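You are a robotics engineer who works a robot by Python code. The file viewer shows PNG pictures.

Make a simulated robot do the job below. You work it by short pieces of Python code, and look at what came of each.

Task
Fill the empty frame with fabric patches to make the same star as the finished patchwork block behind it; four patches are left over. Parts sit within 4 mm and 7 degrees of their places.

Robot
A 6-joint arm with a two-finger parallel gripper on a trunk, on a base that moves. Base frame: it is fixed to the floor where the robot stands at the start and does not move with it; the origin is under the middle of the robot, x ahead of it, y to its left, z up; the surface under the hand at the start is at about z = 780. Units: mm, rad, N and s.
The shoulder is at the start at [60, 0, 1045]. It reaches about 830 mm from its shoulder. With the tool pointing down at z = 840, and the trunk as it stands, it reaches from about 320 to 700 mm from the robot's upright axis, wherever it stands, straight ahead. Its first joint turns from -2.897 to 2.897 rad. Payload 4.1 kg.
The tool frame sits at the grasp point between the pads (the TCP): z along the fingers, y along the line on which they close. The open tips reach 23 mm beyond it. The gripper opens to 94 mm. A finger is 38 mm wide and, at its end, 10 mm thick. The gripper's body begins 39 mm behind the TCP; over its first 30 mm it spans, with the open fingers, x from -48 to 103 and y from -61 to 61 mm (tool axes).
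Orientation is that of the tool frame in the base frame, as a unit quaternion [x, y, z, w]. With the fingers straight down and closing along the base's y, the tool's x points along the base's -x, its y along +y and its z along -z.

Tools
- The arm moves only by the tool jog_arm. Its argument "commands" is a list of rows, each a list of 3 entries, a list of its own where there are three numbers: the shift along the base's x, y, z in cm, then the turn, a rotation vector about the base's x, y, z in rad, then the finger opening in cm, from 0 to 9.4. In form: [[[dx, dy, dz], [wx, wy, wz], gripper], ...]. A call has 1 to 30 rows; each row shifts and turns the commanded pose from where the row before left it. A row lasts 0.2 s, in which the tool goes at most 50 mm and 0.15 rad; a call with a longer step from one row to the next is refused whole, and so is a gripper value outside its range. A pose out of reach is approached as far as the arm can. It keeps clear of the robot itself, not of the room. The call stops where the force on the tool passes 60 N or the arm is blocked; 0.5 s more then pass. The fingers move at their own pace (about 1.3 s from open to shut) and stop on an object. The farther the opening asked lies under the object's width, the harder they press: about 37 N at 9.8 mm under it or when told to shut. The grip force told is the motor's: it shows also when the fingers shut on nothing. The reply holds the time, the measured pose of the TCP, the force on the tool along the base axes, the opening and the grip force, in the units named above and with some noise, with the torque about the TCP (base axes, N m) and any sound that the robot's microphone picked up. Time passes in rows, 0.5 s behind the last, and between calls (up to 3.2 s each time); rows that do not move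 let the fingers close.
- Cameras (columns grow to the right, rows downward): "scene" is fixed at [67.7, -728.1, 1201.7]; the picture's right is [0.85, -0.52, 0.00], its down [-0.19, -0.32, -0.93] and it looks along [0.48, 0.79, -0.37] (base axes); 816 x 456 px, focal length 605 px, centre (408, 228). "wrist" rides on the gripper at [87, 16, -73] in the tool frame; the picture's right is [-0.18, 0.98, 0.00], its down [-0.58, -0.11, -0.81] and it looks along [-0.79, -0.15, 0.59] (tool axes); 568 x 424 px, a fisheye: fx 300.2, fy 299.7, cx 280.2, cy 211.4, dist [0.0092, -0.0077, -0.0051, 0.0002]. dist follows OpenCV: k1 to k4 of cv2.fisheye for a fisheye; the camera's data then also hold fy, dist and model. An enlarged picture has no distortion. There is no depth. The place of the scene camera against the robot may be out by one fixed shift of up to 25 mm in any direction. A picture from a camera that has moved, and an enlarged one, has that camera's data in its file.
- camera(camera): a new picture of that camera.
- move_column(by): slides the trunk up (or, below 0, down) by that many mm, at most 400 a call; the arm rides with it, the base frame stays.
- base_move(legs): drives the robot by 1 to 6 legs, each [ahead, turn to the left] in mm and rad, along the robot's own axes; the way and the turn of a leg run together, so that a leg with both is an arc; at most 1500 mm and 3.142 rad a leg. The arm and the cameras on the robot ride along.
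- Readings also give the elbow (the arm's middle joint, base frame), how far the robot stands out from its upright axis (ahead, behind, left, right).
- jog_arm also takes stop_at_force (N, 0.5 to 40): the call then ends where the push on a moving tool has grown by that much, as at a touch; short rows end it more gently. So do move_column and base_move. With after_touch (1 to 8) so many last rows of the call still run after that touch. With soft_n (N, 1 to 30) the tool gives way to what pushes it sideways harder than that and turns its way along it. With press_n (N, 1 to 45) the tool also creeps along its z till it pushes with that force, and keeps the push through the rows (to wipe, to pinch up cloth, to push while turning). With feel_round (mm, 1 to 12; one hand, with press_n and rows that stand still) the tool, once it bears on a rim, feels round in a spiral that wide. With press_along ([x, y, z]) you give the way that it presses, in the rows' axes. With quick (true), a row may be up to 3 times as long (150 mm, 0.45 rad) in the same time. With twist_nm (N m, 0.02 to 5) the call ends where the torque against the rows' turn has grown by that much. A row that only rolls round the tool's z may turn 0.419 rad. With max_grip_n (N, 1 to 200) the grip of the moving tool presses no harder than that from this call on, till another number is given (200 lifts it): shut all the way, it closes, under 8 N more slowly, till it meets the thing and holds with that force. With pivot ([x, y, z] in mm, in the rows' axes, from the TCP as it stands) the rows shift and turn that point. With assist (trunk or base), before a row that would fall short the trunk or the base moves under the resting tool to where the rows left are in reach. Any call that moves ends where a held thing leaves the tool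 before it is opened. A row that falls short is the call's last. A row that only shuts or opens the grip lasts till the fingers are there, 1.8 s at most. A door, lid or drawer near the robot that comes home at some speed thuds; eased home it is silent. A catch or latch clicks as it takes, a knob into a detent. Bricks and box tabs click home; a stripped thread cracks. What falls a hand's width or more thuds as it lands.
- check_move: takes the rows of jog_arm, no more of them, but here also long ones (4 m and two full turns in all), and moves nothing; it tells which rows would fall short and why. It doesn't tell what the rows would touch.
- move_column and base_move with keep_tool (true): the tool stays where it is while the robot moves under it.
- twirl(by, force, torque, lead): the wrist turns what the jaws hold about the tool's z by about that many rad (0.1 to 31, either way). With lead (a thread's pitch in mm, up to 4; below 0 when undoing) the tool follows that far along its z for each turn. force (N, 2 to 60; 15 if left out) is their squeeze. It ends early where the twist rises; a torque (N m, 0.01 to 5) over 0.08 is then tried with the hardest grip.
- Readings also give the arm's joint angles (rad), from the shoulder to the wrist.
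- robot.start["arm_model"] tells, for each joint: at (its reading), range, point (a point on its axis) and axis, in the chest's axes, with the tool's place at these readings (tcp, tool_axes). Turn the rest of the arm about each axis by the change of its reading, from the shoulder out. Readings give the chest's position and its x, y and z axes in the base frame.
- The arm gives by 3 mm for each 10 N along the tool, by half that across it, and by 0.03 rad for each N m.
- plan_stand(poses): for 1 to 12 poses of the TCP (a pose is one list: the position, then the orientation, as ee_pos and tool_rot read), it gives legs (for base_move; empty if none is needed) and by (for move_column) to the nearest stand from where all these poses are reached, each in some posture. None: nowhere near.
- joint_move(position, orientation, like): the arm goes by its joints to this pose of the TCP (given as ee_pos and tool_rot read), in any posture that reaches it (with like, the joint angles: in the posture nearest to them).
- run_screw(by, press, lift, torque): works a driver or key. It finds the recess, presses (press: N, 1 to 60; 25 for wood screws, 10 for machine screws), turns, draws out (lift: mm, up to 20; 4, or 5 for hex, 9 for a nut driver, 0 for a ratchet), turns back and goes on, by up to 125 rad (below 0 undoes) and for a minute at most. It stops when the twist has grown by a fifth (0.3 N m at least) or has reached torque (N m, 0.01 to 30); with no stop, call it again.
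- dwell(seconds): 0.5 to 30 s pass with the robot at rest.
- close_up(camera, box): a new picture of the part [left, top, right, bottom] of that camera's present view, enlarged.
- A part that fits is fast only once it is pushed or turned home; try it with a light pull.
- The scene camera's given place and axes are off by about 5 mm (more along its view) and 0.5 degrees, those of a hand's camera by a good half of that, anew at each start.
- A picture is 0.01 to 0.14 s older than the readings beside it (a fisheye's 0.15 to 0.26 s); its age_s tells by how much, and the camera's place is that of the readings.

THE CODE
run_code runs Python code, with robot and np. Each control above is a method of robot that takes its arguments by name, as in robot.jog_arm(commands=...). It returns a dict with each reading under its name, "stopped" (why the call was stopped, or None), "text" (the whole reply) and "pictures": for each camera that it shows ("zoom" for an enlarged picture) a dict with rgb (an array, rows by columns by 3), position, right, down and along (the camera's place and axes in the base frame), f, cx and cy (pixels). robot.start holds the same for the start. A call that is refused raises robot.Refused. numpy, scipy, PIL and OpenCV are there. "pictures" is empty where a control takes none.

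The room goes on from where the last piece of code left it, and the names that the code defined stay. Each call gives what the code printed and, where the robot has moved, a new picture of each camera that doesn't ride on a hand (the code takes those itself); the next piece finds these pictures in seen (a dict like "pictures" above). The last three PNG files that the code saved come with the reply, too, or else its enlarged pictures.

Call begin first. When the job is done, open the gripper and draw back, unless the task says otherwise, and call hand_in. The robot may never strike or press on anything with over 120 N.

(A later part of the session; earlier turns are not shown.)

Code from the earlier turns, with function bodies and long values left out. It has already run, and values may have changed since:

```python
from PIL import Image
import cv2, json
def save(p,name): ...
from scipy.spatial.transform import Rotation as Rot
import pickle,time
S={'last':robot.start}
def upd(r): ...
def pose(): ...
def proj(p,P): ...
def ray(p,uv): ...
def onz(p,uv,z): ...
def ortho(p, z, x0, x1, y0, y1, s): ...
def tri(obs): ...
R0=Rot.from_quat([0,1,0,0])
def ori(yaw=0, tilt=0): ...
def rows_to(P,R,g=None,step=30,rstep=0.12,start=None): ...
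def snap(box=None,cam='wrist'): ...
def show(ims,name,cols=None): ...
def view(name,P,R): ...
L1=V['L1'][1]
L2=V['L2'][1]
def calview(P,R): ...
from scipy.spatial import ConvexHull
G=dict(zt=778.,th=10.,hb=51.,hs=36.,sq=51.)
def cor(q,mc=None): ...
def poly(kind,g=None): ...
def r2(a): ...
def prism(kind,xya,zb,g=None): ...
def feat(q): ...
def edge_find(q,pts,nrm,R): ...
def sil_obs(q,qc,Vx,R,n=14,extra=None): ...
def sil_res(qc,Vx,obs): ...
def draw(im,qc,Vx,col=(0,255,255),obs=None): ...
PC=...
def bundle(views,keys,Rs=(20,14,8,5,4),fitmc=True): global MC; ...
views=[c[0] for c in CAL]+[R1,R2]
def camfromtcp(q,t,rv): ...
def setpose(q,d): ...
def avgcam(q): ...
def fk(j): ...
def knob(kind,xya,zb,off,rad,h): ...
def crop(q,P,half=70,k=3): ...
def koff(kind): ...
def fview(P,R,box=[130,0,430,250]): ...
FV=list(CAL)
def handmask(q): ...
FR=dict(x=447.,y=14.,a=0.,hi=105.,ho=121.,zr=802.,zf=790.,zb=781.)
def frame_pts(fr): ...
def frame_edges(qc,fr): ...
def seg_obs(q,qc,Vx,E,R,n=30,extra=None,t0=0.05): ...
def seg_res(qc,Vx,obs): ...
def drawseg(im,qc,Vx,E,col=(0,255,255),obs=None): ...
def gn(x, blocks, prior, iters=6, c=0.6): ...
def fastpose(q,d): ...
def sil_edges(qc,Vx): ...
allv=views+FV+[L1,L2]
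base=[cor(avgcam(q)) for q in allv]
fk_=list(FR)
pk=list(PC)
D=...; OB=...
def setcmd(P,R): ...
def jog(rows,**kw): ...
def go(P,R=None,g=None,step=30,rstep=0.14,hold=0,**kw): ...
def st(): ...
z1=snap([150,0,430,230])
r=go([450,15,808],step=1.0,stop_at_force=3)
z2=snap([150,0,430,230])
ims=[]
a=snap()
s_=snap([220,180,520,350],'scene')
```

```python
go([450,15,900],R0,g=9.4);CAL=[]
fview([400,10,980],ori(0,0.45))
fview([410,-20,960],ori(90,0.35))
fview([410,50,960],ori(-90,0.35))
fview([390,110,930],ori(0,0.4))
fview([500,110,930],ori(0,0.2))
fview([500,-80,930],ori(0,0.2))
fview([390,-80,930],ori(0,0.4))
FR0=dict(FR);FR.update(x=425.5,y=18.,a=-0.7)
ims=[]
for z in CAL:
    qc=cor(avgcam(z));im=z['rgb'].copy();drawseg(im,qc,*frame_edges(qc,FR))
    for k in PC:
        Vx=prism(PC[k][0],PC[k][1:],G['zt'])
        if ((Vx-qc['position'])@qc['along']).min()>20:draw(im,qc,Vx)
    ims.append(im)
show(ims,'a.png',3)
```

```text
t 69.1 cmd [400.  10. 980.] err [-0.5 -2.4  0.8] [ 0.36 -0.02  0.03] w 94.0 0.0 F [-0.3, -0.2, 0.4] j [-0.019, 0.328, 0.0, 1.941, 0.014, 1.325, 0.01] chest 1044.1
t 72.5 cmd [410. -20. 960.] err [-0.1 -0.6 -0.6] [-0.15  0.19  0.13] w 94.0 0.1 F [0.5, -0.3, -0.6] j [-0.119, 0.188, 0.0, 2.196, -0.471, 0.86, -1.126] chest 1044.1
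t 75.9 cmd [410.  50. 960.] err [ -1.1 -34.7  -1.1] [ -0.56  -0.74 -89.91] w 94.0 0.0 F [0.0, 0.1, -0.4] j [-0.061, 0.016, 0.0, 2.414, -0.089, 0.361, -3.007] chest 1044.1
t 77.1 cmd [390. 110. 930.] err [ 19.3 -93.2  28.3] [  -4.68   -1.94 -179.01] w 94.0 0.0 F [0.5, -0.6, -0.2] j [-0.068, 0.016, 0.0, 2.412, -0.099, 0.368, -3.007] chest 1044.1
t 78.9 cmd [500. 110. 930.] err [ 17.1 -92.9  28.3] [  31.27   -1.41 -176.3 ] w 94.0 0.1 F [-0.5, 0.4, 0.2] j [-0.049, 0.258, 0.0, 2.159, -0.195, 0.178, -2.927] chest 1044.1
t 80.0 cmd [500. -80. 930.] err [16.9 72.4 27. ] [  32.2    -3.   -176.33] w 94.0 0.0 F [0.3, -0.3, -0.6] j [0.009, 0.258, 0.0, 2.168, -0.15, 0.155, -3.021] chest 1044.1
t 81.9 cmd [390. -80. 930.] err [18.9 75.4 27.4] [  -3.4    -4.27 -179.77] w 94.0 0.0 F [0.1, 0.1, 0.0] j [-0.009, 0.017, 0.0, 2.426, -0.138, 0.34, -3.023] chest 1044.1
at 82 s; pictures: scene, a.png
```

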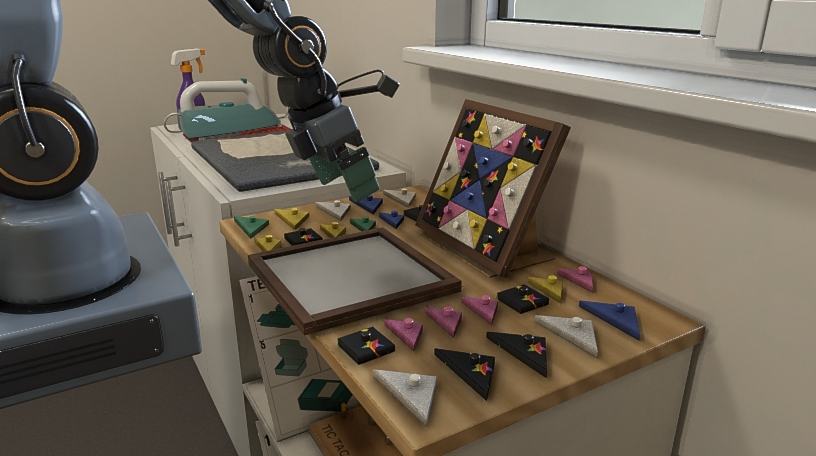

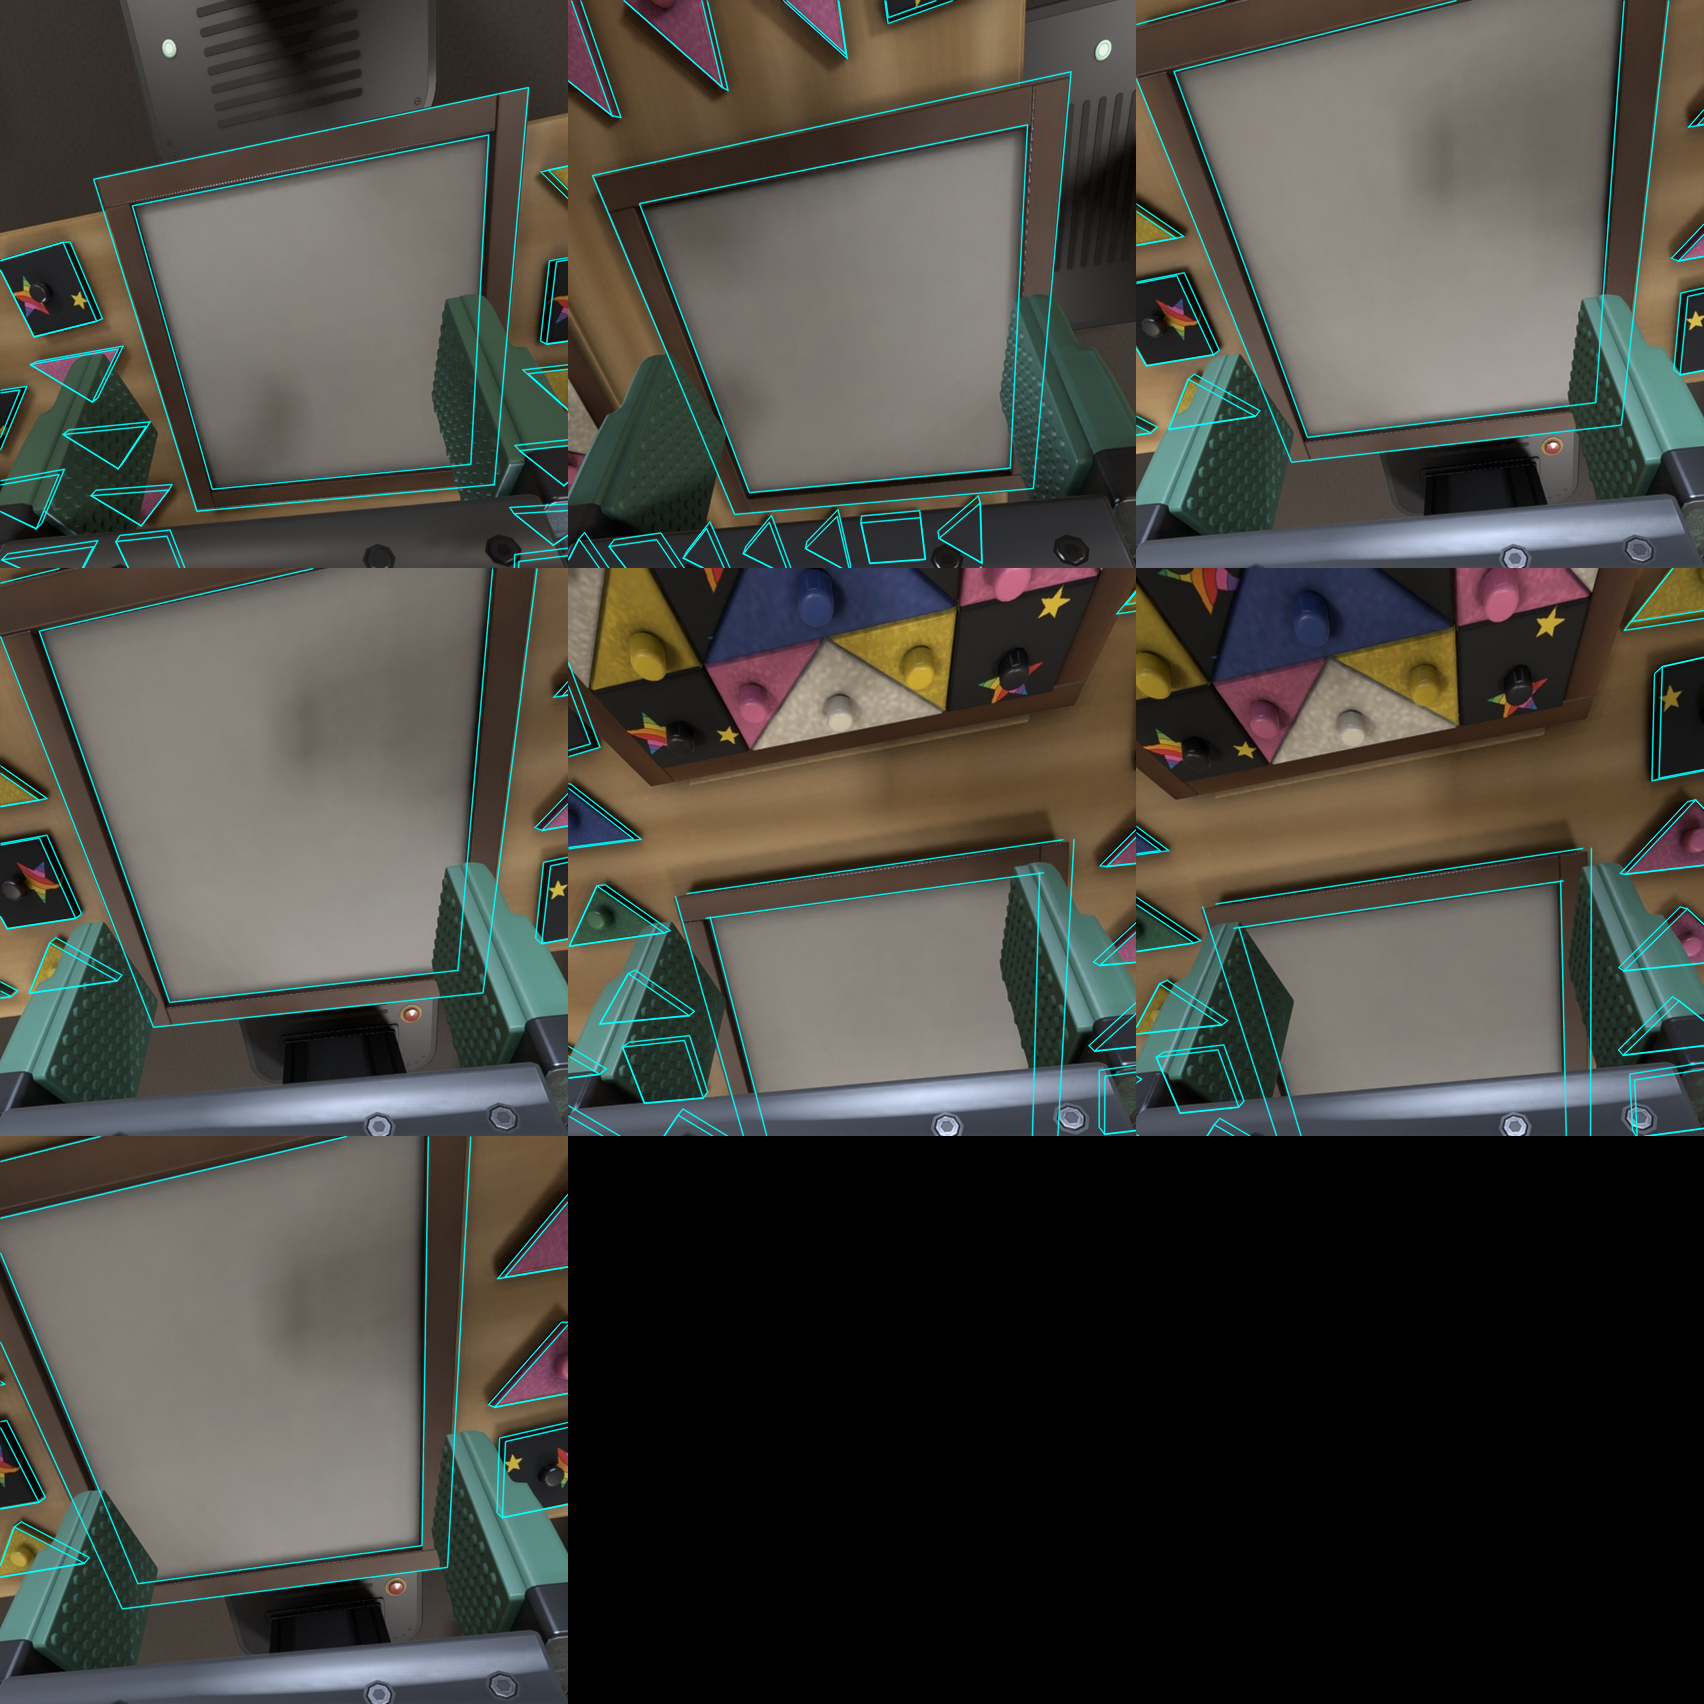

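```python
def yaw_of(R):
    x=R.apply([0,1,0]);return np.degrees(np.arctan2(-x[0],x[1]))
def rows_to(P,R,g=None,step=30,rstep=0.14,start=None):
    p0,r0=start
    if g is None:g=S['g']
    y0,y1=yaw_of(r0),yaw_of(R);Z=lambda y:Rot.from_euler('z',y,degrees=True)
    a0=Z(-y0)*r0;a1=Z(-y1)*R;w=(a1*a0.inv()).as_rotvec()
    d=np.array(P,float)-p0
    n=int(max(1,np.ceil(np.linalg.norm(d)/step),np.ceil(np.hypot(np.linalg.norm(w),np.radians(y1-y0))/rstep)))
    Rs=[Z(y0+(y1-y0)*i/n)*Rot.from_rotvec(w*i/n)*a0 for i in range(n+1)]
    return [[list(map(float,d/n/10)),list(map(float,(Rs[i+1]*Rs[i].inv()).as_rotvec())),float(g)] for i in range(n)]
def jog(rows,**kw):
    r=upd(robot.jog_arm(commands=rows,**kw)); S['g']=rows[-1][2]
    P,R=S['cmd']
    for d,w,g in rows:P=P+np.array(d)*10;R=Rot.from_rotvec(w)*R
    setcmd(P,R)
    if 'sound' in r['text'] or 'heard' in r['text']:print([l for l in r['text'].split('\n') if 'sound' in l or 'heard' in l])
    if r['stopped']:
        print('STOPPED',r['stopped'][:90]);setcmd(*pose())
        if 'stop_at_force' not in kw:raise RuntimeError('stopped')
    p,Rm=pose();P,R=S['cmd']
    if np.linalg.norm(p-P)>8 or (Rm*R.inv()).magnitude()>0.04:
        print(r['text']);st();raise RuntimeError('tracking')
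    return r
r=upd(robot.joint_move(position=[420,10,980],orientation=[0,1,0,0],like=[0,0.2,0,2.1,0,0.9,0]));setcmd([420,10,980],R0);st();print(r['text'])
def mapfit(vs,keys,fkeys=('x','y','a'),sched=((10,3),(6,1.5),(3,0.5),(3,0.4)),sig=5.,verbose=True):
    base=[cor(avgcam(q)) for q in vs];D=np.zeros((len(vs),6));n1=len(fkeys);n2=n1+3*len(keys)
    for R,c in sched:
        x=np.r_[[FR[k] for k in fkeys],np.ravel([PC[k][1:] for k in keys]),D.ravel()];blocks=[];OB=[]
        for vi,q in enumerate(vs):
            qc=fastpose(base[vi],D[vi]);vidx=list(range(n2+6*vi,n2+6*vi+6))
            Vx,E=frame_edges(qc,FR);o=seg_obs(q,qc,Vx,E,R)
            if o:blocks.append((vidx+list(range(n1)),lambda y,b=base[vi],o=o:seg_res(fastpose(b,y[:6]),frame_pts({**FR,**dict(zip(fkeys,y[6:]))}),o)));OB.append((vi,'F',o))
            for i,k in enumerate(keys):
                Vx=prism(PC[k][0],PC[k][1:],G['zt'])
                if ((Vx-qc['position'])@qc['along']).min()<20:continue
                o=seg_obs(q,qc,Vx,sil_edges(qc,Vx),R,n=14,t0=0.1)
                if o:blocks.append((vidx+list(range(n1+3*i,n1+3*i+3)),lambda y,b=base[vi],o=o,kk=PC[k][0]:seg_res(fastpose(b,y[:6]),prism(kk,y[6:],G['zt']),o)));OB.append((vi,k,o))
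        mu=x.copy();mu[n2:]=0;sg=np.r_[np.full(n1,5.),np.full(n2-n1,sig),np.tile([.5,.5,.5,.001,.001,.001],len(vs))]
        x,Cv=gn(x,blocks,(mu,sg),4,c)
        FR.update(zip(fkeys,map(float,x[:n1])));D=x[n2:].reshape(-1,6)
        for i,k in enumerate(keys):PC[k][1:]=list(map(float,x[n1+3*i:n1+3*i+3]))
    if verbose:print({k:round(v,2) for k,v in FR.items()},np.median(np.abs(np.concatenate([f(x[i]) for i,f in blocks]))))
    return [{**q,**fastpose(base[i],D[i])} for i,q in enumerate(vs)]
NV=mapfit(CAL,[k for k in PC if k!='gb'],sig=0.05)
```

```text
t 85.8 cmd [420.  10. 980.] err [-0.2 -1.   0.5] [ 0.11 -0.23  0.11] w 94.0 0.1 F [-0.4, -0.6, -0.3] j [-0.026, 0.141, 0.0, 2.138, 0.002, 0.859, 0.026] chest 1044.1
clock: 85.8
ee_pos: [419.8, 9.0, 980.5]
tool_rot: [-0.001, 1.0, 0.001, 0.002]
contact_force: [-0.4, -0.6, -0.3]
wrist_torque: [-0.03, 0.0, -0.01]
width: 94.0
grasp_force: 0.1
joint angles: [-0.026, 0.141, 0.0, 2.138, 0.002, 0.859, 0.026]
elbow: [138.8, 4.8, 1349.4]
trunk travel left (down, up): [-475.0, 115.0]
robot x, y, heading: [-0.7, 3.7, 0.004]
stands out: [467.0, 255.0, 268.0, 268.0]
chest position: [0.9, 0.3, 1044.1]
chest axes: [[1.0, 0.0, 0.0], [0.0, 1.0, 0.0], [0.0, 0.0, 1.0]]
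{'x': 424.91, 'y': 19.19, 'a': -0.74, 'hi': 104.23, 'ho': 120.09, 'zr': 799.69, 'zf': 792.41, 'zb': 783.58} 0.14295057672973144
at 86 s; pictures: scene
```

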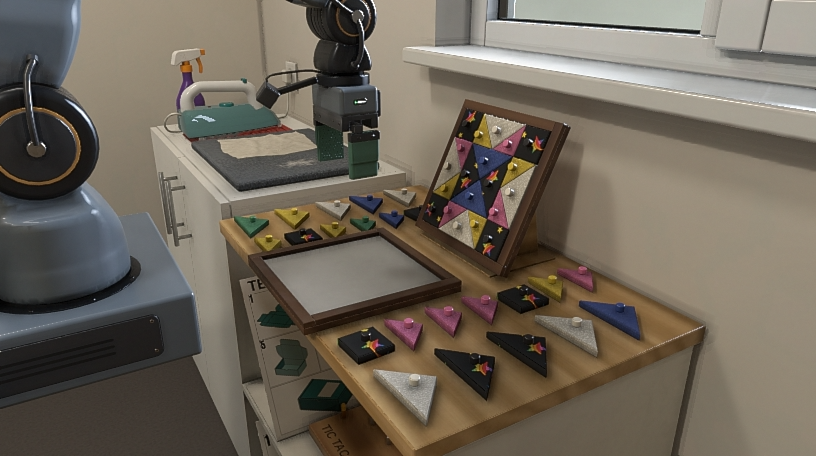

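```python
ZB={k:G['zt'] for k in PC};ZF=G['zt']+11.8
HELD={}
def planes(Vx):
    m=len(Vx)//2;c=Vx.mean(0);N=[];Dd=[]
    n=np.cross(Vx[1]-Vx[0],Vx[2]-Vx[0]);fs=[(n,Vx[0]),(n,Vx[m])]+[(np.cross(Vx[(i+1)%m]-Vx[i],Vx[i+m]-Vx[i]),Vx[i]) for i in range(m)]
    for n,p_ in fs:
        n=n/np.linalg.norm(n)
        if n@(p_-c)<0:n=-n
        N.append(n);Dd.append(n@p_)
    return np.array(N),np.array(Dd)
def blocked(C,X,pl,inf):
    N,Dd=pl;d=X-C;den=d@N.T;num=(Dd+inf)-N@C
    with np.errstate(divide='ignore',invalid='ignore'):t=num/den
    t0=np.where(den<0,t,-np.inf).max(1);t1=np.where(den>0,t,np.inf).min(1)
    return (t0<t1)&(t0<1)&(t1>0)
def knobV(kind,n=8,r=6.6):
    a=np.linspace(0,2*np.pi,n,endpoint=False);v=np.c_[koff(kind)+r*np.cos(a),r*np.sin(a)]
    return np.r_[np.c_[v,np.full(n,21.)],np.c_[v,np.full(n,9.)]]
def rimboxes():
    out=[];hi,ho=FR['hi'],FR['ho']
    for i in range(4):
        v=np.array([[hi,ho],[ho,ho],[ho,-ho],[hi,-ho]])@r2(FR['a']+90*i).T+[FR['x'],FR['y']]
        out.append(np.r_[np.c_[v,np.full(4,FR['zr'])],np.c_[v,np.full(4,FR['zb'])]])
    return out
def camT(qc):return qc['position'],np.array([qc['right'],qc['down'],qc['along']]).T
def heldW(qc):
    c,M=camT(qc);return c+M@HELD['t'],M@HELD['M']
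def localV(kind):return prism(kind,[0,0,0],0)
def occluders(qc):
    oc={}
    for k in PC:
        if HELD.get('k')==k: t,M=heldW(qc)
        else: t=np.array([*PC[k][1:3],ZB[k]]);M=Rot.from_euler('z',PC[k][3],degrees=True).as_matrix()
        if np.linalg.norm(t-qc['position'])>420:continue
        oc[k]=(planes(localV(PC[k][0])@M.T+t),1.5 if HELD.get('k')==k else 0.35);oc[k+'k']=(planes(knobV(PC[k][0])@M.T+t),0.5)
    for i,b in enumerate(rimboxes()):oc['F%d'%i]=(planes(b),0.35)
    return oc
def visfun(qc,oc,me):
    def ex(X,a,b):
        ok=np.ones(len(X),bool)
        for k,(pl,inf) in oc.items():
            if k==me or (me=='F' and k[0]=='F'):continue
            ok&=~blocked(qc['position'],X,pl,inf)
        return ok
    return ex
BOXES=[[150,0,430,230],[20,0,260,260],[320,0,560,240]]
def shots(boxes=BOXES):
    return [snap(b) for b in boxes]
def locate(sets,free=(),fr=False,sched=((9,2.5),(5,1),(3,0.4)),sig=0.08,fsig=3.,out=None,dmax=300):
    # sets: list of lists of pictures, one camera pose per list
    base=[[cor(avgcam(q)) for q in s] for s in sets];D=np.zeros((len(sets),6));keys=[k for k in PC if k!=HELD.get('k') and k not in('gb','gs')]
    n1=3;n2=n1+3*len(keys);x00=np.r_[[FR[k] for k in 'xya'],np.ravel([PC[k][1:] for k in keys]),D.ravel()];x=x00.copy()
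    sg=np.r_[np.full(3,fsig if fr else 0.01),np.ravel([[fsig]*3 if k in free else [sig,sig,sig*1.5] if ZB[k]>790 else [0.3,0.3,0.3] for k in keys]),np.tile([.55,.55,.55,.0012,.0012,.0012],len(sets))]
    for R,c in sched:
        blocks=[];OB=[];fr_={**FR,**dict(zip('xya',x[:3]))}
        for si,s in enumerate(sets):
            vidx=list(range(n2+6*si,n2+6*si+6));oc=occluders(fastpose(base[si][0],x[vidx]))
            for qi,q in enumerate(s):
                b=base[si][qi];qc=fastpose(b,x[vidx]);H,W=q['rgb'].shape[:2]
                Vx,E=frame_edges(qc,fr_);o=seg_obs(q,qc,Vx,E,R,n=50,extra=visfun(qc,oc,'F'),t0=0.02)
                if o:blocks.append((vidx+[0,1,2],lambda y,b=b,o=o:seg_res(fastpose(b,y[:6]),frame_pts({**FR,**dict(zip('xya',y[6:]))}),o)));OB.append((si,qi,'F',o))
                for i,k in enumerate(keys):
                    idx=list(range(n1+3*i,n1+3*i+3));Vx=prism(PC[k][0],x[idx],ZB[k])
                    if ((Vx-qc['position'])@qc['along']).min()<10 or np.linalg.norm(Vx[0]-qc['position'])>dmax:continue
                    uv=proj(qc,Vx)
                    if uv[:,0].max()<0 or uv[:,1].max()<0 or uv[:,0].min()>W or uv[:,1].min()>H:continue
                    o=seg_obs(q,qc,Vx,sil_edges(qc,Vx),R,n=14,t0=0.1,extra=visfun(qc,oc,k))
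                    if o:blocks.append((vidx+idx,lambda y,b=b,o=o,kk=PC[k][0],zb=ZB[k]:seg_res(fastpose(b,y[:6]),prism(kk,y[6:],zb),o)));OB.append((si,qi,k,o))
        x,Cv=gn(x,blocks,(x00,sg),3,c)
    if fr:FR.update(zip('xya',map(float,x[:3])))
    sd=np.sqrt(np.diag(Cv))
    for i,k in enumerate(keys):
        if k in free:PC[k][1:]=list(map(float,x[n1+3*i:n1+3*i+3]))
    res=[[{**q,**fastpose(base[si][qi],x[n2+6*si:n2+6*si+6])} for qi,q in enumerate(s)] for si,s in enumerate(sets)]
    rs=[f(x[i]) for i,f in blocks];ra=np.abs(np.concatenate(rs)) if rs else np.zeros(1)
    info=dict(n=len(ra),med=round(float(np.median(ra)),2),inl=round(float((ra<0.7).mean()),2),d=np.round(x[n2:].reshape(-1,6)[:,:3],2).tolist(),sd=np.round(sd[n2:n2+3],2).tolist())
    S['OB']=OB;S['sd']={k:sd[n1+3*i:n1+3*i+3] for i,k in enumerate(keys)}
    if out:overlay(res,out)
    return res,info
def overlay(res,out=None):
    ims=[]
    for si,s in enumerate(res):
        for qi,q in enumerate(s):
            im=q['rgb'].copy()
            for a,b,k,o in S['OB']:
                if (a,b)==(si,qi):
                    if k=='F':drawseg(im,q,*frame_edges(q,FR),obs=o)
                    else:draw(im,q,prism(PC[k][0],PC[k][1:],ZB[k]),obs=o)
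            if HELD:
                t,M=heldW(q);draw(im,q,localV(PC[HELD['k']][0])@M.T+t,col=(0,255,0))
            ims.append(im)
    if out:show(ims,out,min(3,len(ims)))
    return ims
def knobxy(k):return np.array(PC[k][1:3])+r2(PC[k][3])@[koff(PC[k][0]),0]
ZG=817.
def still(n=3):return jog([[[0,0,0],[0,0,0],S['g']]]*n)
k='Q1';kx=knobxy(k)
go([*kx,880],ori(45),g=3.0);go([*kx,845],hold=2);st()
t=time.time();s=shots();res,info=locate([s],free=[k],out='a.png');print(info,PC[k],time.time()-t)
```

```text
t 88.4 cmd [ 358.2 -162.1  845. ] err [ 1.2 -0.5  0. ] [0.02 0.26 0.03] w 29.8 0.0 F [0.0, 0.3, 1.0] j [0.499, 0.44, 0.0, 2.267, -0.005, 0.44, -1.281] chest 1044.2
{'n': 428, 'med': 0.17, 'inl': 0.93, 'd': [[-0.49, -0.13, -0.72]], 'sd': [0.15, 0.19, 0.11]} ['Q', 358.17414077563836, -162.14981249791205, 3.575749519940675] 4.6382973194122314
at 88 s; pictures: scene, a.png
```

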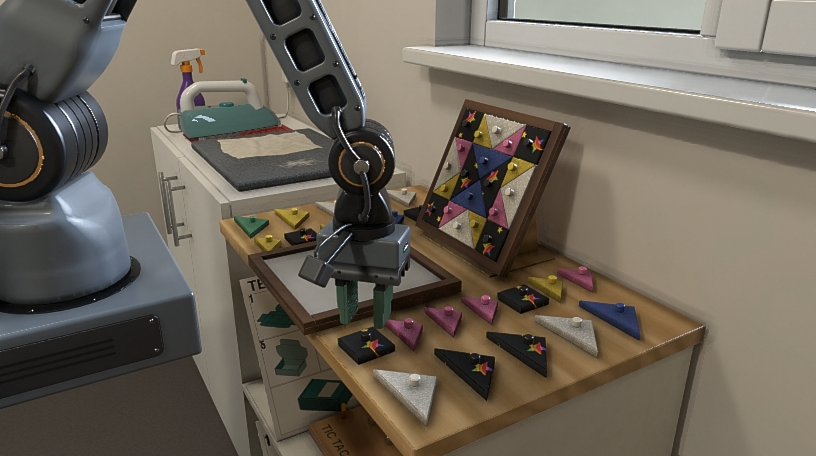

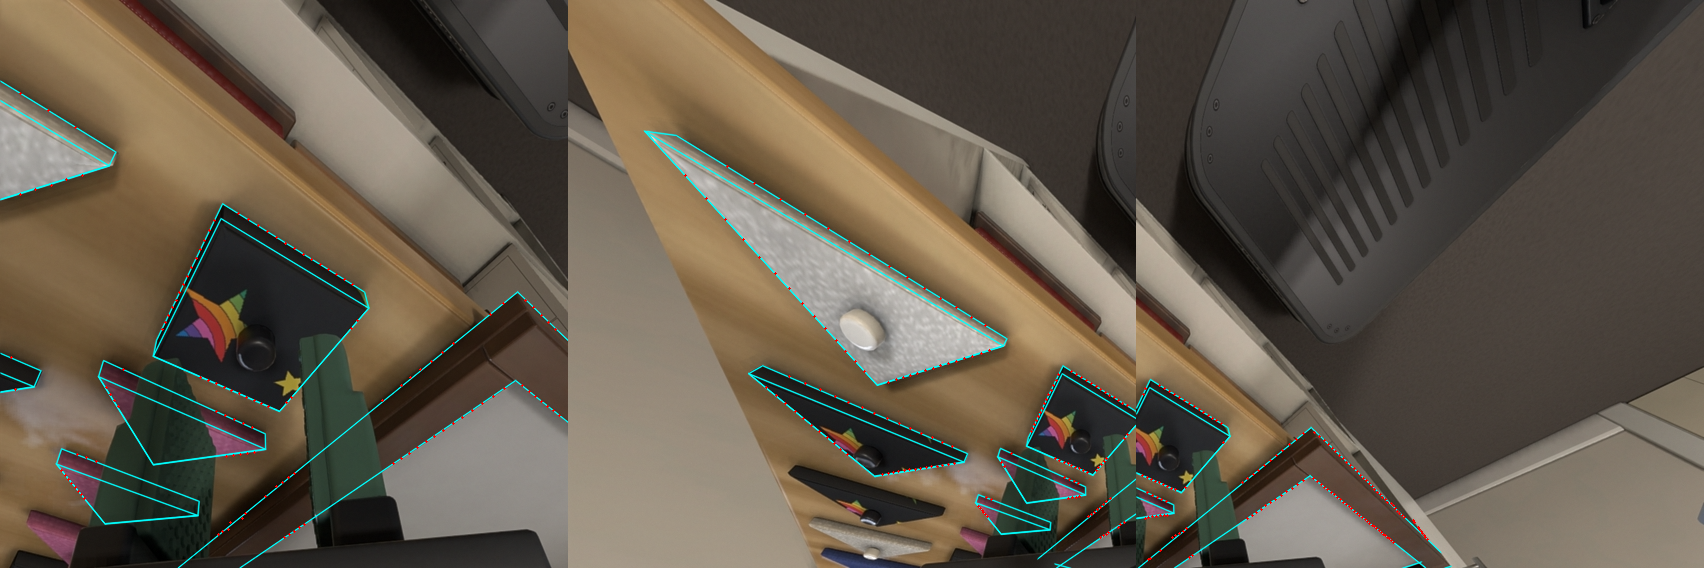

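```python
BOXES=[[160,10,400,230],[70,20,250,240],[320,0,500,220]]
_q=cor(camfromtcp({'tcp':(np.zeros(3),Rot.identity())},[86.5,16.4,-73.4],[-0.678,-0.816,1.611]));TC_t,TC_M=camT(_q)
def truetcp(qc):
    c,M=camT(qc);Rm=M@TC_M.T;return c-Rm@TC_t,Rot.from_matrix(Rm)
def terr(qc):
    P,R=truetcp(qc);return np.round(P-S['cmd'][0],2),np.round(np.degrees((R*S['cmd'][1].inv()).as_rotvec()),2)
def fitheld(s,qcs,sched=((10,3),(5,1),(3,0.4)),sg=(2,2,1,.012,.012,.05)):
    # refine the held pose from pictures s with (fixed) cameras qcs
    kind=PC[HELD['k']][0];L=localV(kind);t0,M0=heldW(qcs[0]);x=np.zeros(6)
    Vf=lambda y:L@(cv2.Rodrigues(y[3:6].copy())[0]@M0).T+t0+y[:3]
    for R,c in sched:
        blocks=[];OB=[]
        for q,qc in zip(s,qcs):
            Vx=Vf(x);Mx=cv2.Rodrigues(x[3:6].copy())[0]@M0;pl=planes(knobV(kind)@Mx.T+t0+x[:3])
            o=seg_obs(q,qc,Vx,sil_edges(qc,Vx),R,n=30,t0=0.05,extra=lambda X,a,b:~blocked(qc['position'],X,pl,0.5));OB.append(o)
            if o:blocks.append((list(range(6)),lambda y,qc=qc,o=o:seg_res(qc,Vf(y),o)))
        x,Cv=gn(x,blocks,(np.zeros(6),np.array(sg,float)),4,c)
    c,M=camT(qcs[0]);HELD['t']=M.T@(t0+x[:3]-c);HELD['M']=M.T@cv2.Rodrigues(x[3:6].copy())[0]@M0
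    ra=np.abs(np.concatenate([f(x) for i,f in blocks]))
    ims=[]
    for q,qc,o in zip(s,qcs,OB):
        im=q['rgb'].copy();draw(im,qc,Vf(x),col=(0,255,0),obs=o);ims.append(im)
    return dict(dx=np.round(x[:3],2).tolist(),da=np.round(np.degrees(x[3:]),2).tolist(),sd=np.round(np.sqrt(np.diag(Cv))*[1,1,1,57,57,57],2).tolist(),n=len(ra),med=round(float(np.median(ra)),2),inl=round(float((ra<.7).mean()),2)),ims
print(terr(res[0][0]))
go([*kx,ZG+6],g=2.4,step=12);go([*kx,ZG],step=3,hold=2);st()
s=shots();res,info=locate([s],free=[k]);print(info,terr(res[0][0]),PC[k])
jog([[[0,0,0],[0,0,0],0.4]]);still(2);st()
s=shots();res,info=locate([s],free=[k],out='a.png');print(info,terr(res[0][0]),PC[k])
```

```text
(array([ 0.49, -0.95, -0.54]), array([0.1 , 0.24, 0.09]))
t 90.3 cmd [ 358.2 -162.1  817. ] err [ 1.3 -0.4 -0.3] [-0.21 -0.09  0.03] w 23.6 0.1 F [0.1, -0.5, 0.1] j [0.494, 0.525, 0.0, 2.26, -0.007, 0.351, -1.274] chest 1044.1
{'n': 344, 'med': 0.15, 'inl': 0.85, 'd': [[-0.31, 0.11, 0.18]], 'sd': [0.13, 0.19, 0.1]} (array([ 0.8 ,  0.72, -0.53]), array([-0.18, -0.12,  0.16])) ['Q', 358.2361426171021, -162.1784599023226, 3.6238960304425922]
t 91.6 cmd [ 358.2 -162.1  817. ] err [ 1.3 -0.4 -0.3] [-0.21 -0.09  0.03] w 11.2 22.6 F [0.0, 0.1, 0.8] j [0.494, 0.525, 0.0, 2.26, -0.007, 0.353, -1.274] chest 1044.1
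{'n': 362, 'med': 0.17, 'inl': 0.89, 'd': [[-0.26, 0.04, 0.02]], 'sd': [0.13, 0.18, 0.1]} (array([ 0.87,  0.71, -0.65]), array([-0.15, -0.14,  0.18])) ['Q', 358.5063574998133, -162.31512421143978, 3.9551081037964635]
at 92 s; pictures: scene, a.png
```

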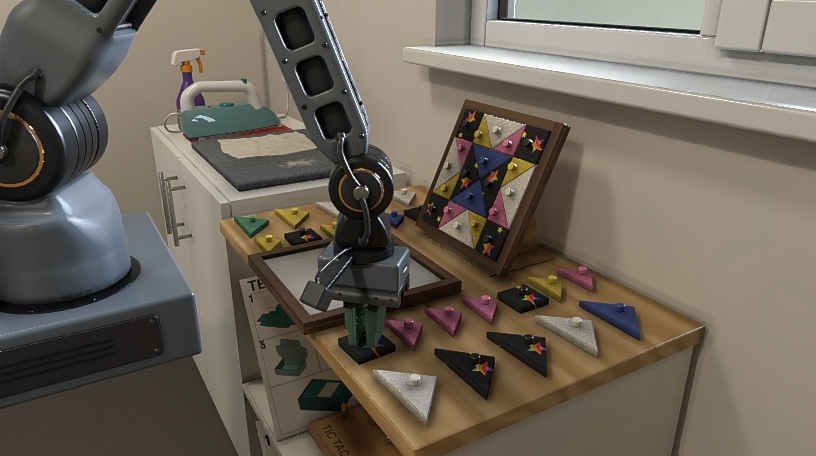

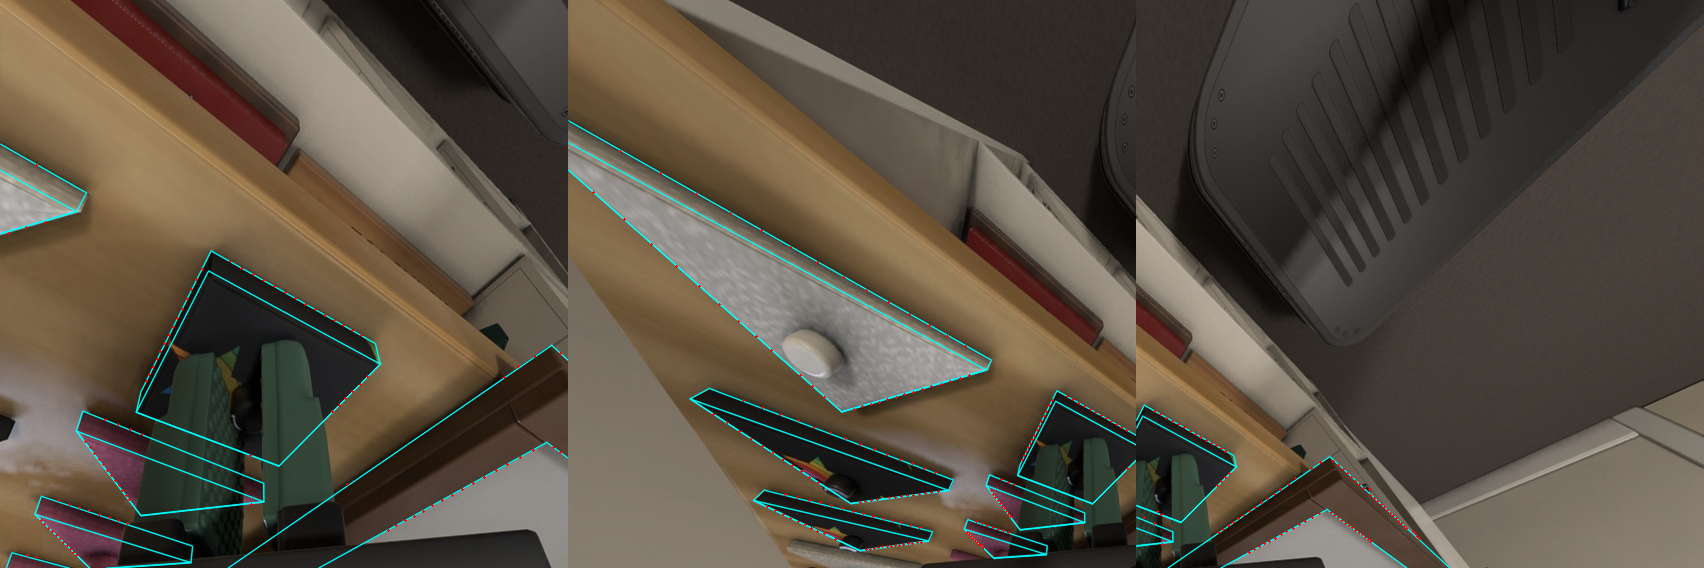

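```python
def sethold(k,qc):
    c,M=camT(qc);HELD.clear();HELD.update(k=k,t=M.T@(np.array([*PC[k][1:3],ZB[k]])-c),M=M.T@Rot.from_euler('z',PC[k][3],degrees=True).as_matrix())
SL={}
for nm,th in [('far',0),('left',90),('near',180),('right',-90)]:
    for t_,kind,u,v,a in [('W','B',104-21.54+.2,0,180),('Y','S',67.23+.15,36.77+.1,135),('P','S',67.23+.15,-36.77-.1,-135),('Q','Q',78.25,-78.25,0),('C','B',30.46,0,180)]:
        SL[t_+nm]=(kind,r2(th)@[u,v],(a+th+180)%360-180)
def target(sl):
    kind,uv,a=SL[sl];kx=r2(FR['a'])@uv+[FR['x'],FR['y']];a=a+FR['a']
    return kx,a
def wrap(a):return (a+180)%360-180
def heldpose(qc):
    t,M=heldW(qc);kx=t+M@[koff(PC[HELD['k']][0]),0,0]
    return kx,np.degrees(np.arctan2(M[1,0],M[0,0])),np.degrees([M[0,2],M[1,2]])
sethold(k,res[0][0])
go([*kx,ZG+8],step=4);go([*kx,ZG+40],step=16,hold=2);st()
s=shots();res,info=locate([s]);print(info,terr(res[0][0]))
hi,ims=fitheld(s,res[0]);print(hi,heldpose(res[0][0]));show(ims,'a.png')
def heldtool():
    t=TC_t+TC_M@HELD['t'];M=TC_M@HELD['M'];return t+M@[koff(PC[HELD['k']][0]),0,0],M
print(heldtool())
def cmd_for(sl,zb,psi):
    kx,a=target(sl);t,M=heldtool();M0=R0.as_matrix()@M;y=a-np.degrees(np.arctan2(M0[1,0],M0[0,0]));y=psi+wrap(y-psi)
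    R=ori(y);return np.array([*kx,zb])-R.apply(t),R
P,R=cmd_for('Qnear' if False else 'Qright',ZF+30,-45);print(P,yaw_of(R),SL['Qright'])
```

```text
t 93.2 cmd [ 358.2 -162.1  857. ] err [ 0.2  0.5 -0.2] [-0.21 -0.09  0.03] w 11.2 22.4 F [0.4, -0.1, -0.7] j [0.492, 0.4, 0.0, 2.274, -0.005, 0.464, -1.274] chest 1044.1
{'n': 318, 'med': 0.15, 'inl': 0.96, 'd': [[0.52, 0.81, 1.21]], 'sd': [0.15, 0.21, 0.13]} (array([0.7 , 0.95, 0.19]), array([-0.12, -0.15,  0.13]))
{'dx': [0.19, 0.13, -0.13], 'da': [0.12, -0.25, 0.01], 'sd': [0.07, 0.05, 0.13, 0.23, 0.25, 0.09], 'n': 176, 'med': 0.08, 'inl': 0.98} (array([ 358.53596706, -161.92337955,  822.28631868]), np.float64(3.9203245891078393), array([-0.25935298, -0.14806474]))
(array([ 0.83012285, -0.12092609, 34.90502927]), array([[-0.75231888, -0.65878314,  0.00459114],
       [-0.65879564,  0.75231931, -0.00198742],
       [-0.00214472, -0.0045198 , -0.99998749]]))
[346.29088876 -58.60077909 858.28682072] -49.53174196614739 ('Q', array([-78.25, -78.25]), -90)
at 93 s; pictures: scene, a.png
```

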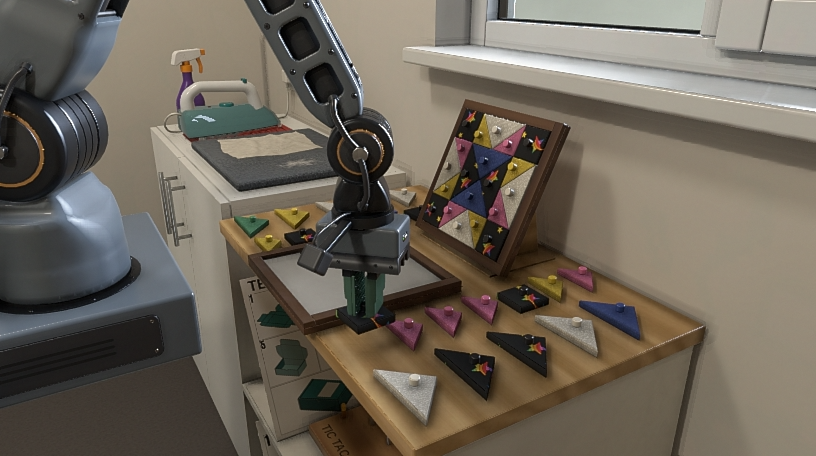

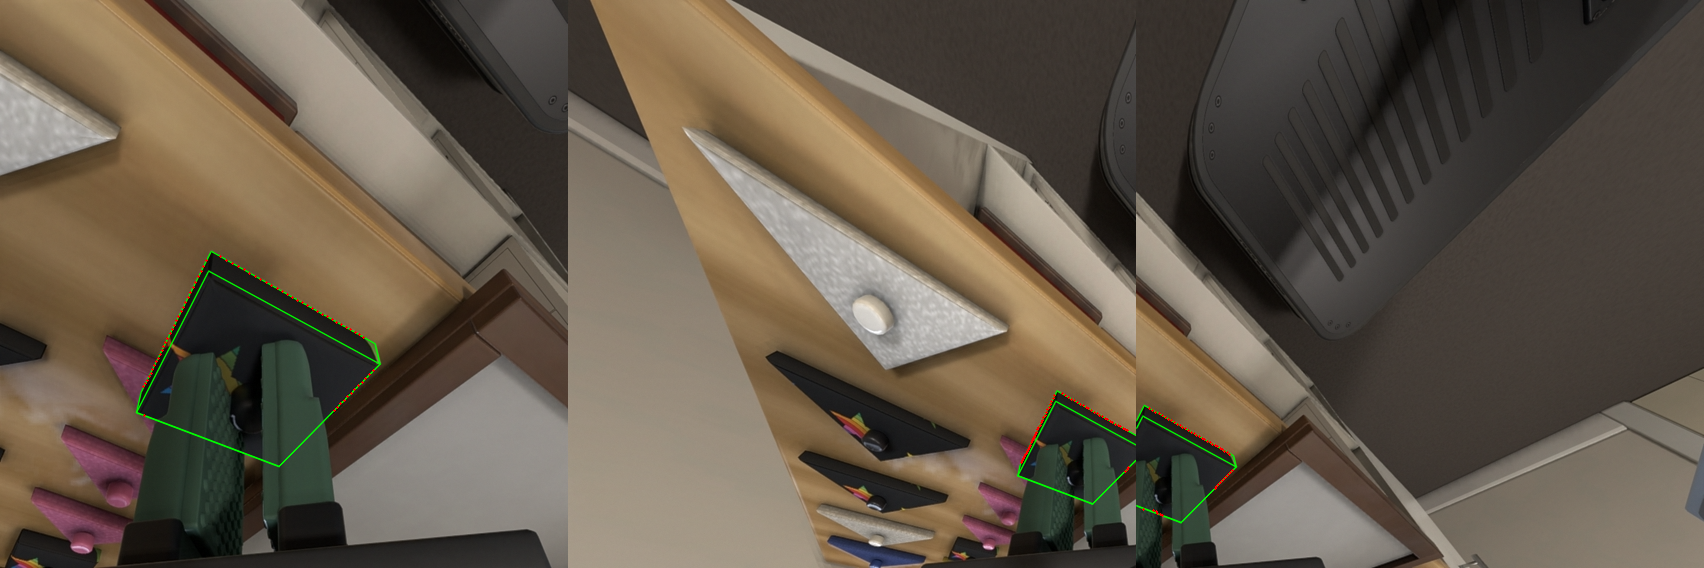

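```python
def measure(sl,out=None,fr=False,**kw):
    s=shots();res,info=locate([s],fr=fr,out=out,**kw);qc=res[0][0];kx,a,tl=heldpose(qc);tk,ta=target(sl)
    e=np.r_[kx[:2]-tk,kx[2]-ZF,wrap(a-ta)];S['res']=res
    print('  err xy',np.round(e[:2],2),'h',round(e[2],2),'yaw',round(e[3],2),'tilt',np.round(tl,2),'| n',info['n'],info['med'],info['inl'],info['d'][0],info['sd'],'F',S['last']['contact_force'])
    return e,info
def nudge(e,h=None,gain=1.,hold=2,**kw):
    P,R=S['cmd'];d=np.r_[-gain*e[:2],0 if h is None else h-e[2]]
    return go(P+d,Rot.from_euler('z',-gain*e[3],degrees=True)*R,step=5,hold=hold,**kw)
sl='Qright'
go([P[0],P[1],ZG+45],R);P,R=cmd_for(sl,ZF+14,-45);go(P,R,step=10,hold=3);st()
e,info=measure(sl,'a.png')
for i in range(3):
    nudge(e,14);e,info=measure(sl)
```

```text
t 97.1 cmd [346.3 -58.6 842.3] err [ 0.1 -0.2 -1.7] [-0.2  -0.16  0.14] w 11.2 22.6 F [0.0, 0.3, -0.8] j [0.201, 0.363, 0.0, 2.436, -0.01, 0.339, 0.67] chest 1044.1
  err xy [0.31 0.  ] h 13.2 yaw 0.08 tilt [-0.31  0.41] | n 292 0.2 0.83 [0.41, -0.03, 0.47] [0.08, 0.19, 0.13] F [0.0, 0.3, -0.8]
  err xy [0.38 0.09] h 13.23 yaw 0.05 tilt [-0.25  0.41] | n 292 0.18 0.8 [0.72, 0.09, 0.52] [0.09, 0.19, 0.14] F [-0.6, 0.3, -0.1]
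  err xy [ 0.16 -0.71] h 14.59 yaw 0.12 tilt [-0.27  0.38] | n 304 0.19 0.79 [1.24, -0.02, 0.07] [0.09, 0.18, 0.14] F [0.5, -0.6, -0.1]
  err xy [-0.28  0.68] h 14.85 yaw -0.39 tilt [-0.13  0.39] | n 277 0.18 0.79 [0.87, 0.39, 0.41] [0.1, 0.19, 0.16] F [0.5, 0.4, -0.5]
at 99 s; pictures: scene, a.png
```

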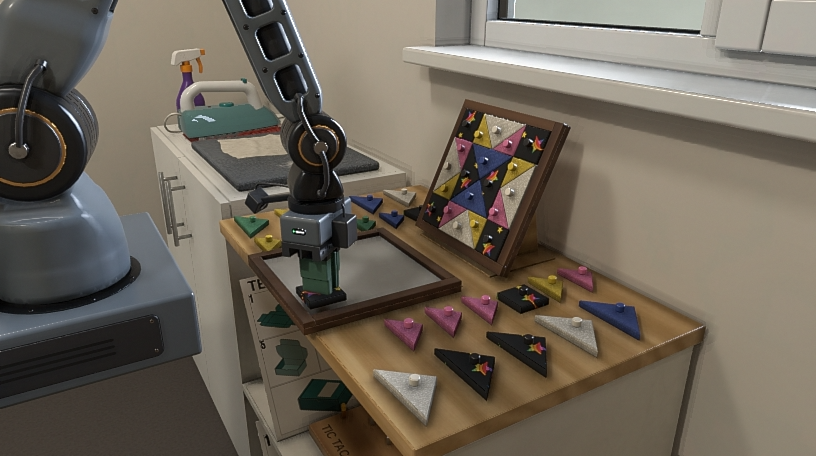

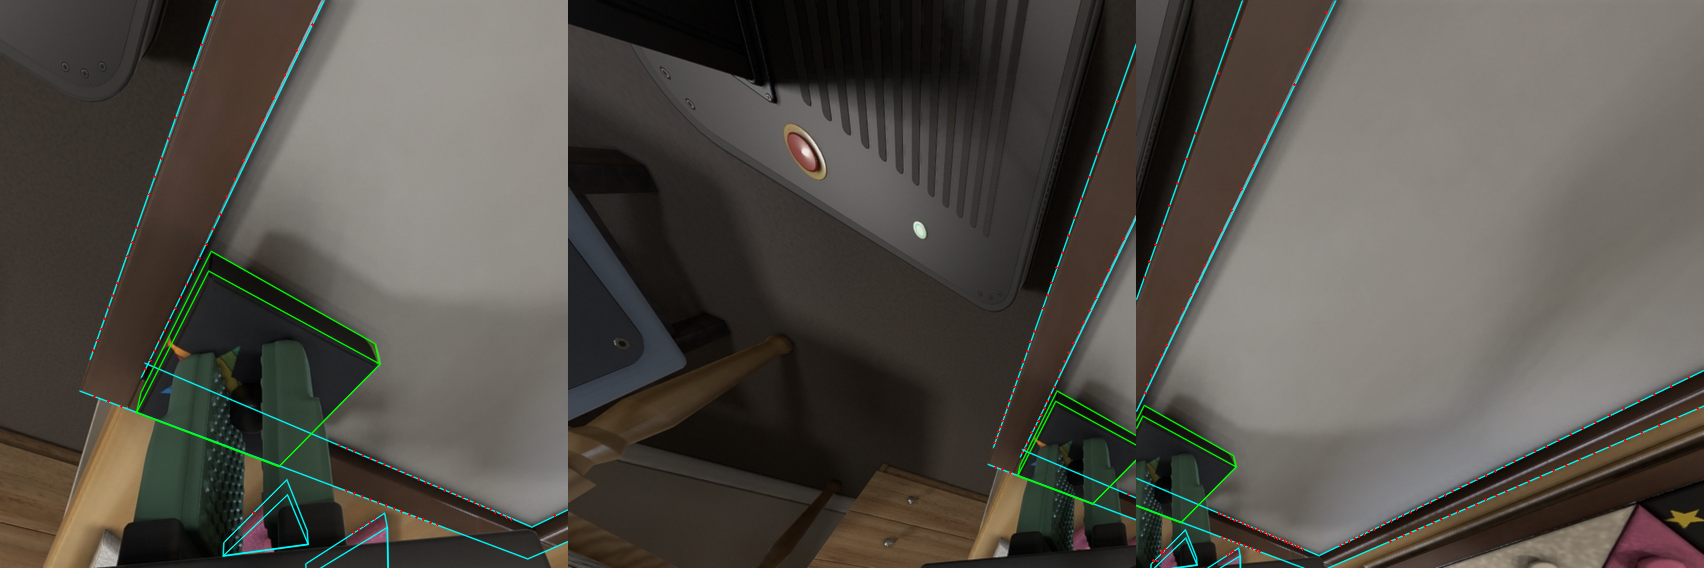

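```python
nudge(e,9,gain=0.6);e,info=measure(sl)
r=nudge(e,2.5,gain=0.6,stop_at_force=4);e,info=measure(sl,'a.png');st()
```

```text
err xy [ 0.25 -0.22] h 9.77 yaw 0.09 tilt [-0.09  0.36] | n 246 0.16 0.78 [0.94, -0.11, 0.34] [0.1, 0.21, 0.16] F [-0.6, 0.7, -0.8]
  err xy [ 0.12 -0.2 ] h 1.25 yaw 0.1 tilt [-0.17  0.31] | n 207 0.18 0.72 [0.86, 0.2, 0.64] [0.09, 0.22, 0.15] F [-0.9, -0.7, 0.5]
t 101.1 cmd [345.5 -58.3 830.2] err [ 0.2 -1.1 -0.8] [-0.15 -0.06  0.21] w 11.2 22.7 F [-0.9, -0.7, 0.5] j [0.201, 0.407, 0.0, 2.433, -0.01, 0.3, 0.672] chest 1044.1
at 101 s; pictures: scene, a.png
```

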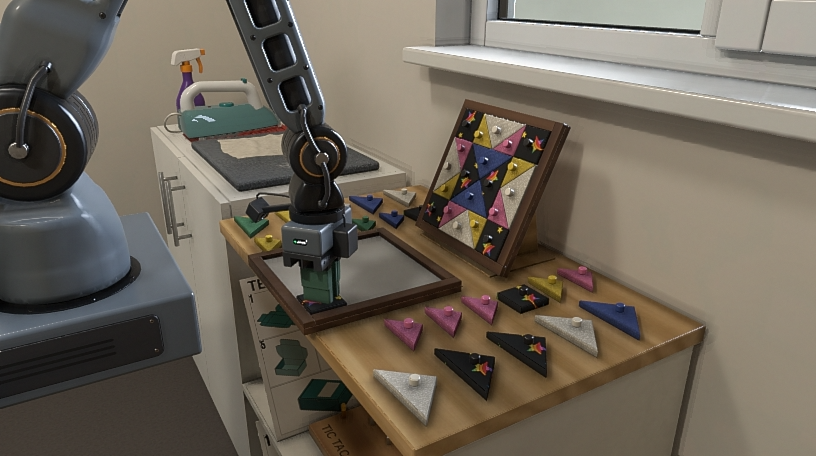

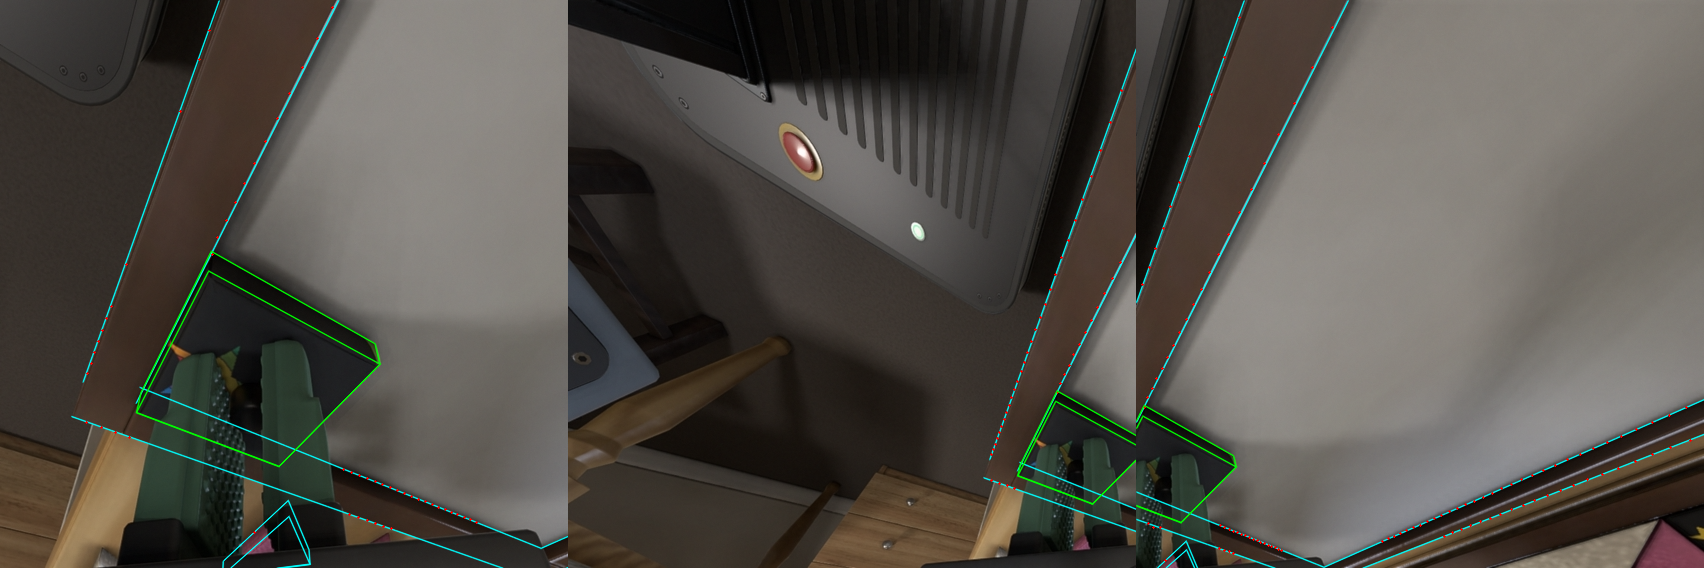

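```python
def frame_edges(qc,fr):
    Vx=frame_pts(fr);E=[];c=r2(fr['a']).T@(qc['position'][:2]-[fr['x'],fr['y']])
    for i,n in enumerate([[0,1],[-1,0],[0,-1],[1,0]]):
        d=c@n;j=(i+1)%4
        E.append((i+4,j+4) if d<fr['hi'] else (i,j))
        if d<fr['ho']:E.append((i+8,j+8))
    return Vx,E
DONE={}
def perr(k):
    tk,ta=target(DONE[k]);return np.round(np.r_[knobxy(k)-tk,wrap(PC[k][3]-ta)],2)
def release(sl,qc,zb=None,out='b.png'):
    k=HELD['k'];t,M=heldW(qc);PC[k][1:]=[float(t[0]),float(t[1]),float(np.degrees(np.arctan2(M[1,0],M[0,0])))];ZB[k]=zb or ZF;HELD.clear()
    if sl:DONE[k]=sl
    jog([[[0,0,0],[0,0,0],2.0]]);still(1)
    P,R=S['cmd'];go(P+[0,0,12],step=4);go(P+[0,0,50],g=3.0,step=20,hold=3)
    s=shots();res,info=locate([s],free=[k],out=out,fsig=1.5);print('  placed',k,sl,perr(k) if sl else PC[k],info)
    return res
P,R=S['cmd'];go(P+[0,0,-1.6],step=0.8,hold=2,stop_at_force=4);e,info=measure(sl);st()
res=release(sl,S['res'][0][0])
```

```text
err xy [ 0.59 -0.58] h -0.24 yaw 0.12 tilt [-0.25  0.3 ] | n 154 0.14 0.95 [1.59, 0.04, -0.15] [0.06, 0.25, 0.17] F [-0.8, -0.9, -0.8]
t 102.3 cmd [345.5 -58.3 828.6] err [-0.6 -1.6 -0.2] [-0.15 -0.06  0.21] w 11.2 22.5 F [-0.8, -0.9, -0.8] j [0.201, 0.41, 0.0, 2.433, -0.01, 0.297, 0.672] chest 1044.1
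  placed Q1 Qright [ 0.34 -0.    0.02] {'n': 508, 'med': 0.17, 'inl': 0.94, 'd': [[1.68, -0.23, 0.19]], 'sd': [0.08, 0.16, 0.13]}
at 106 s; pictures: scene, b.png
```

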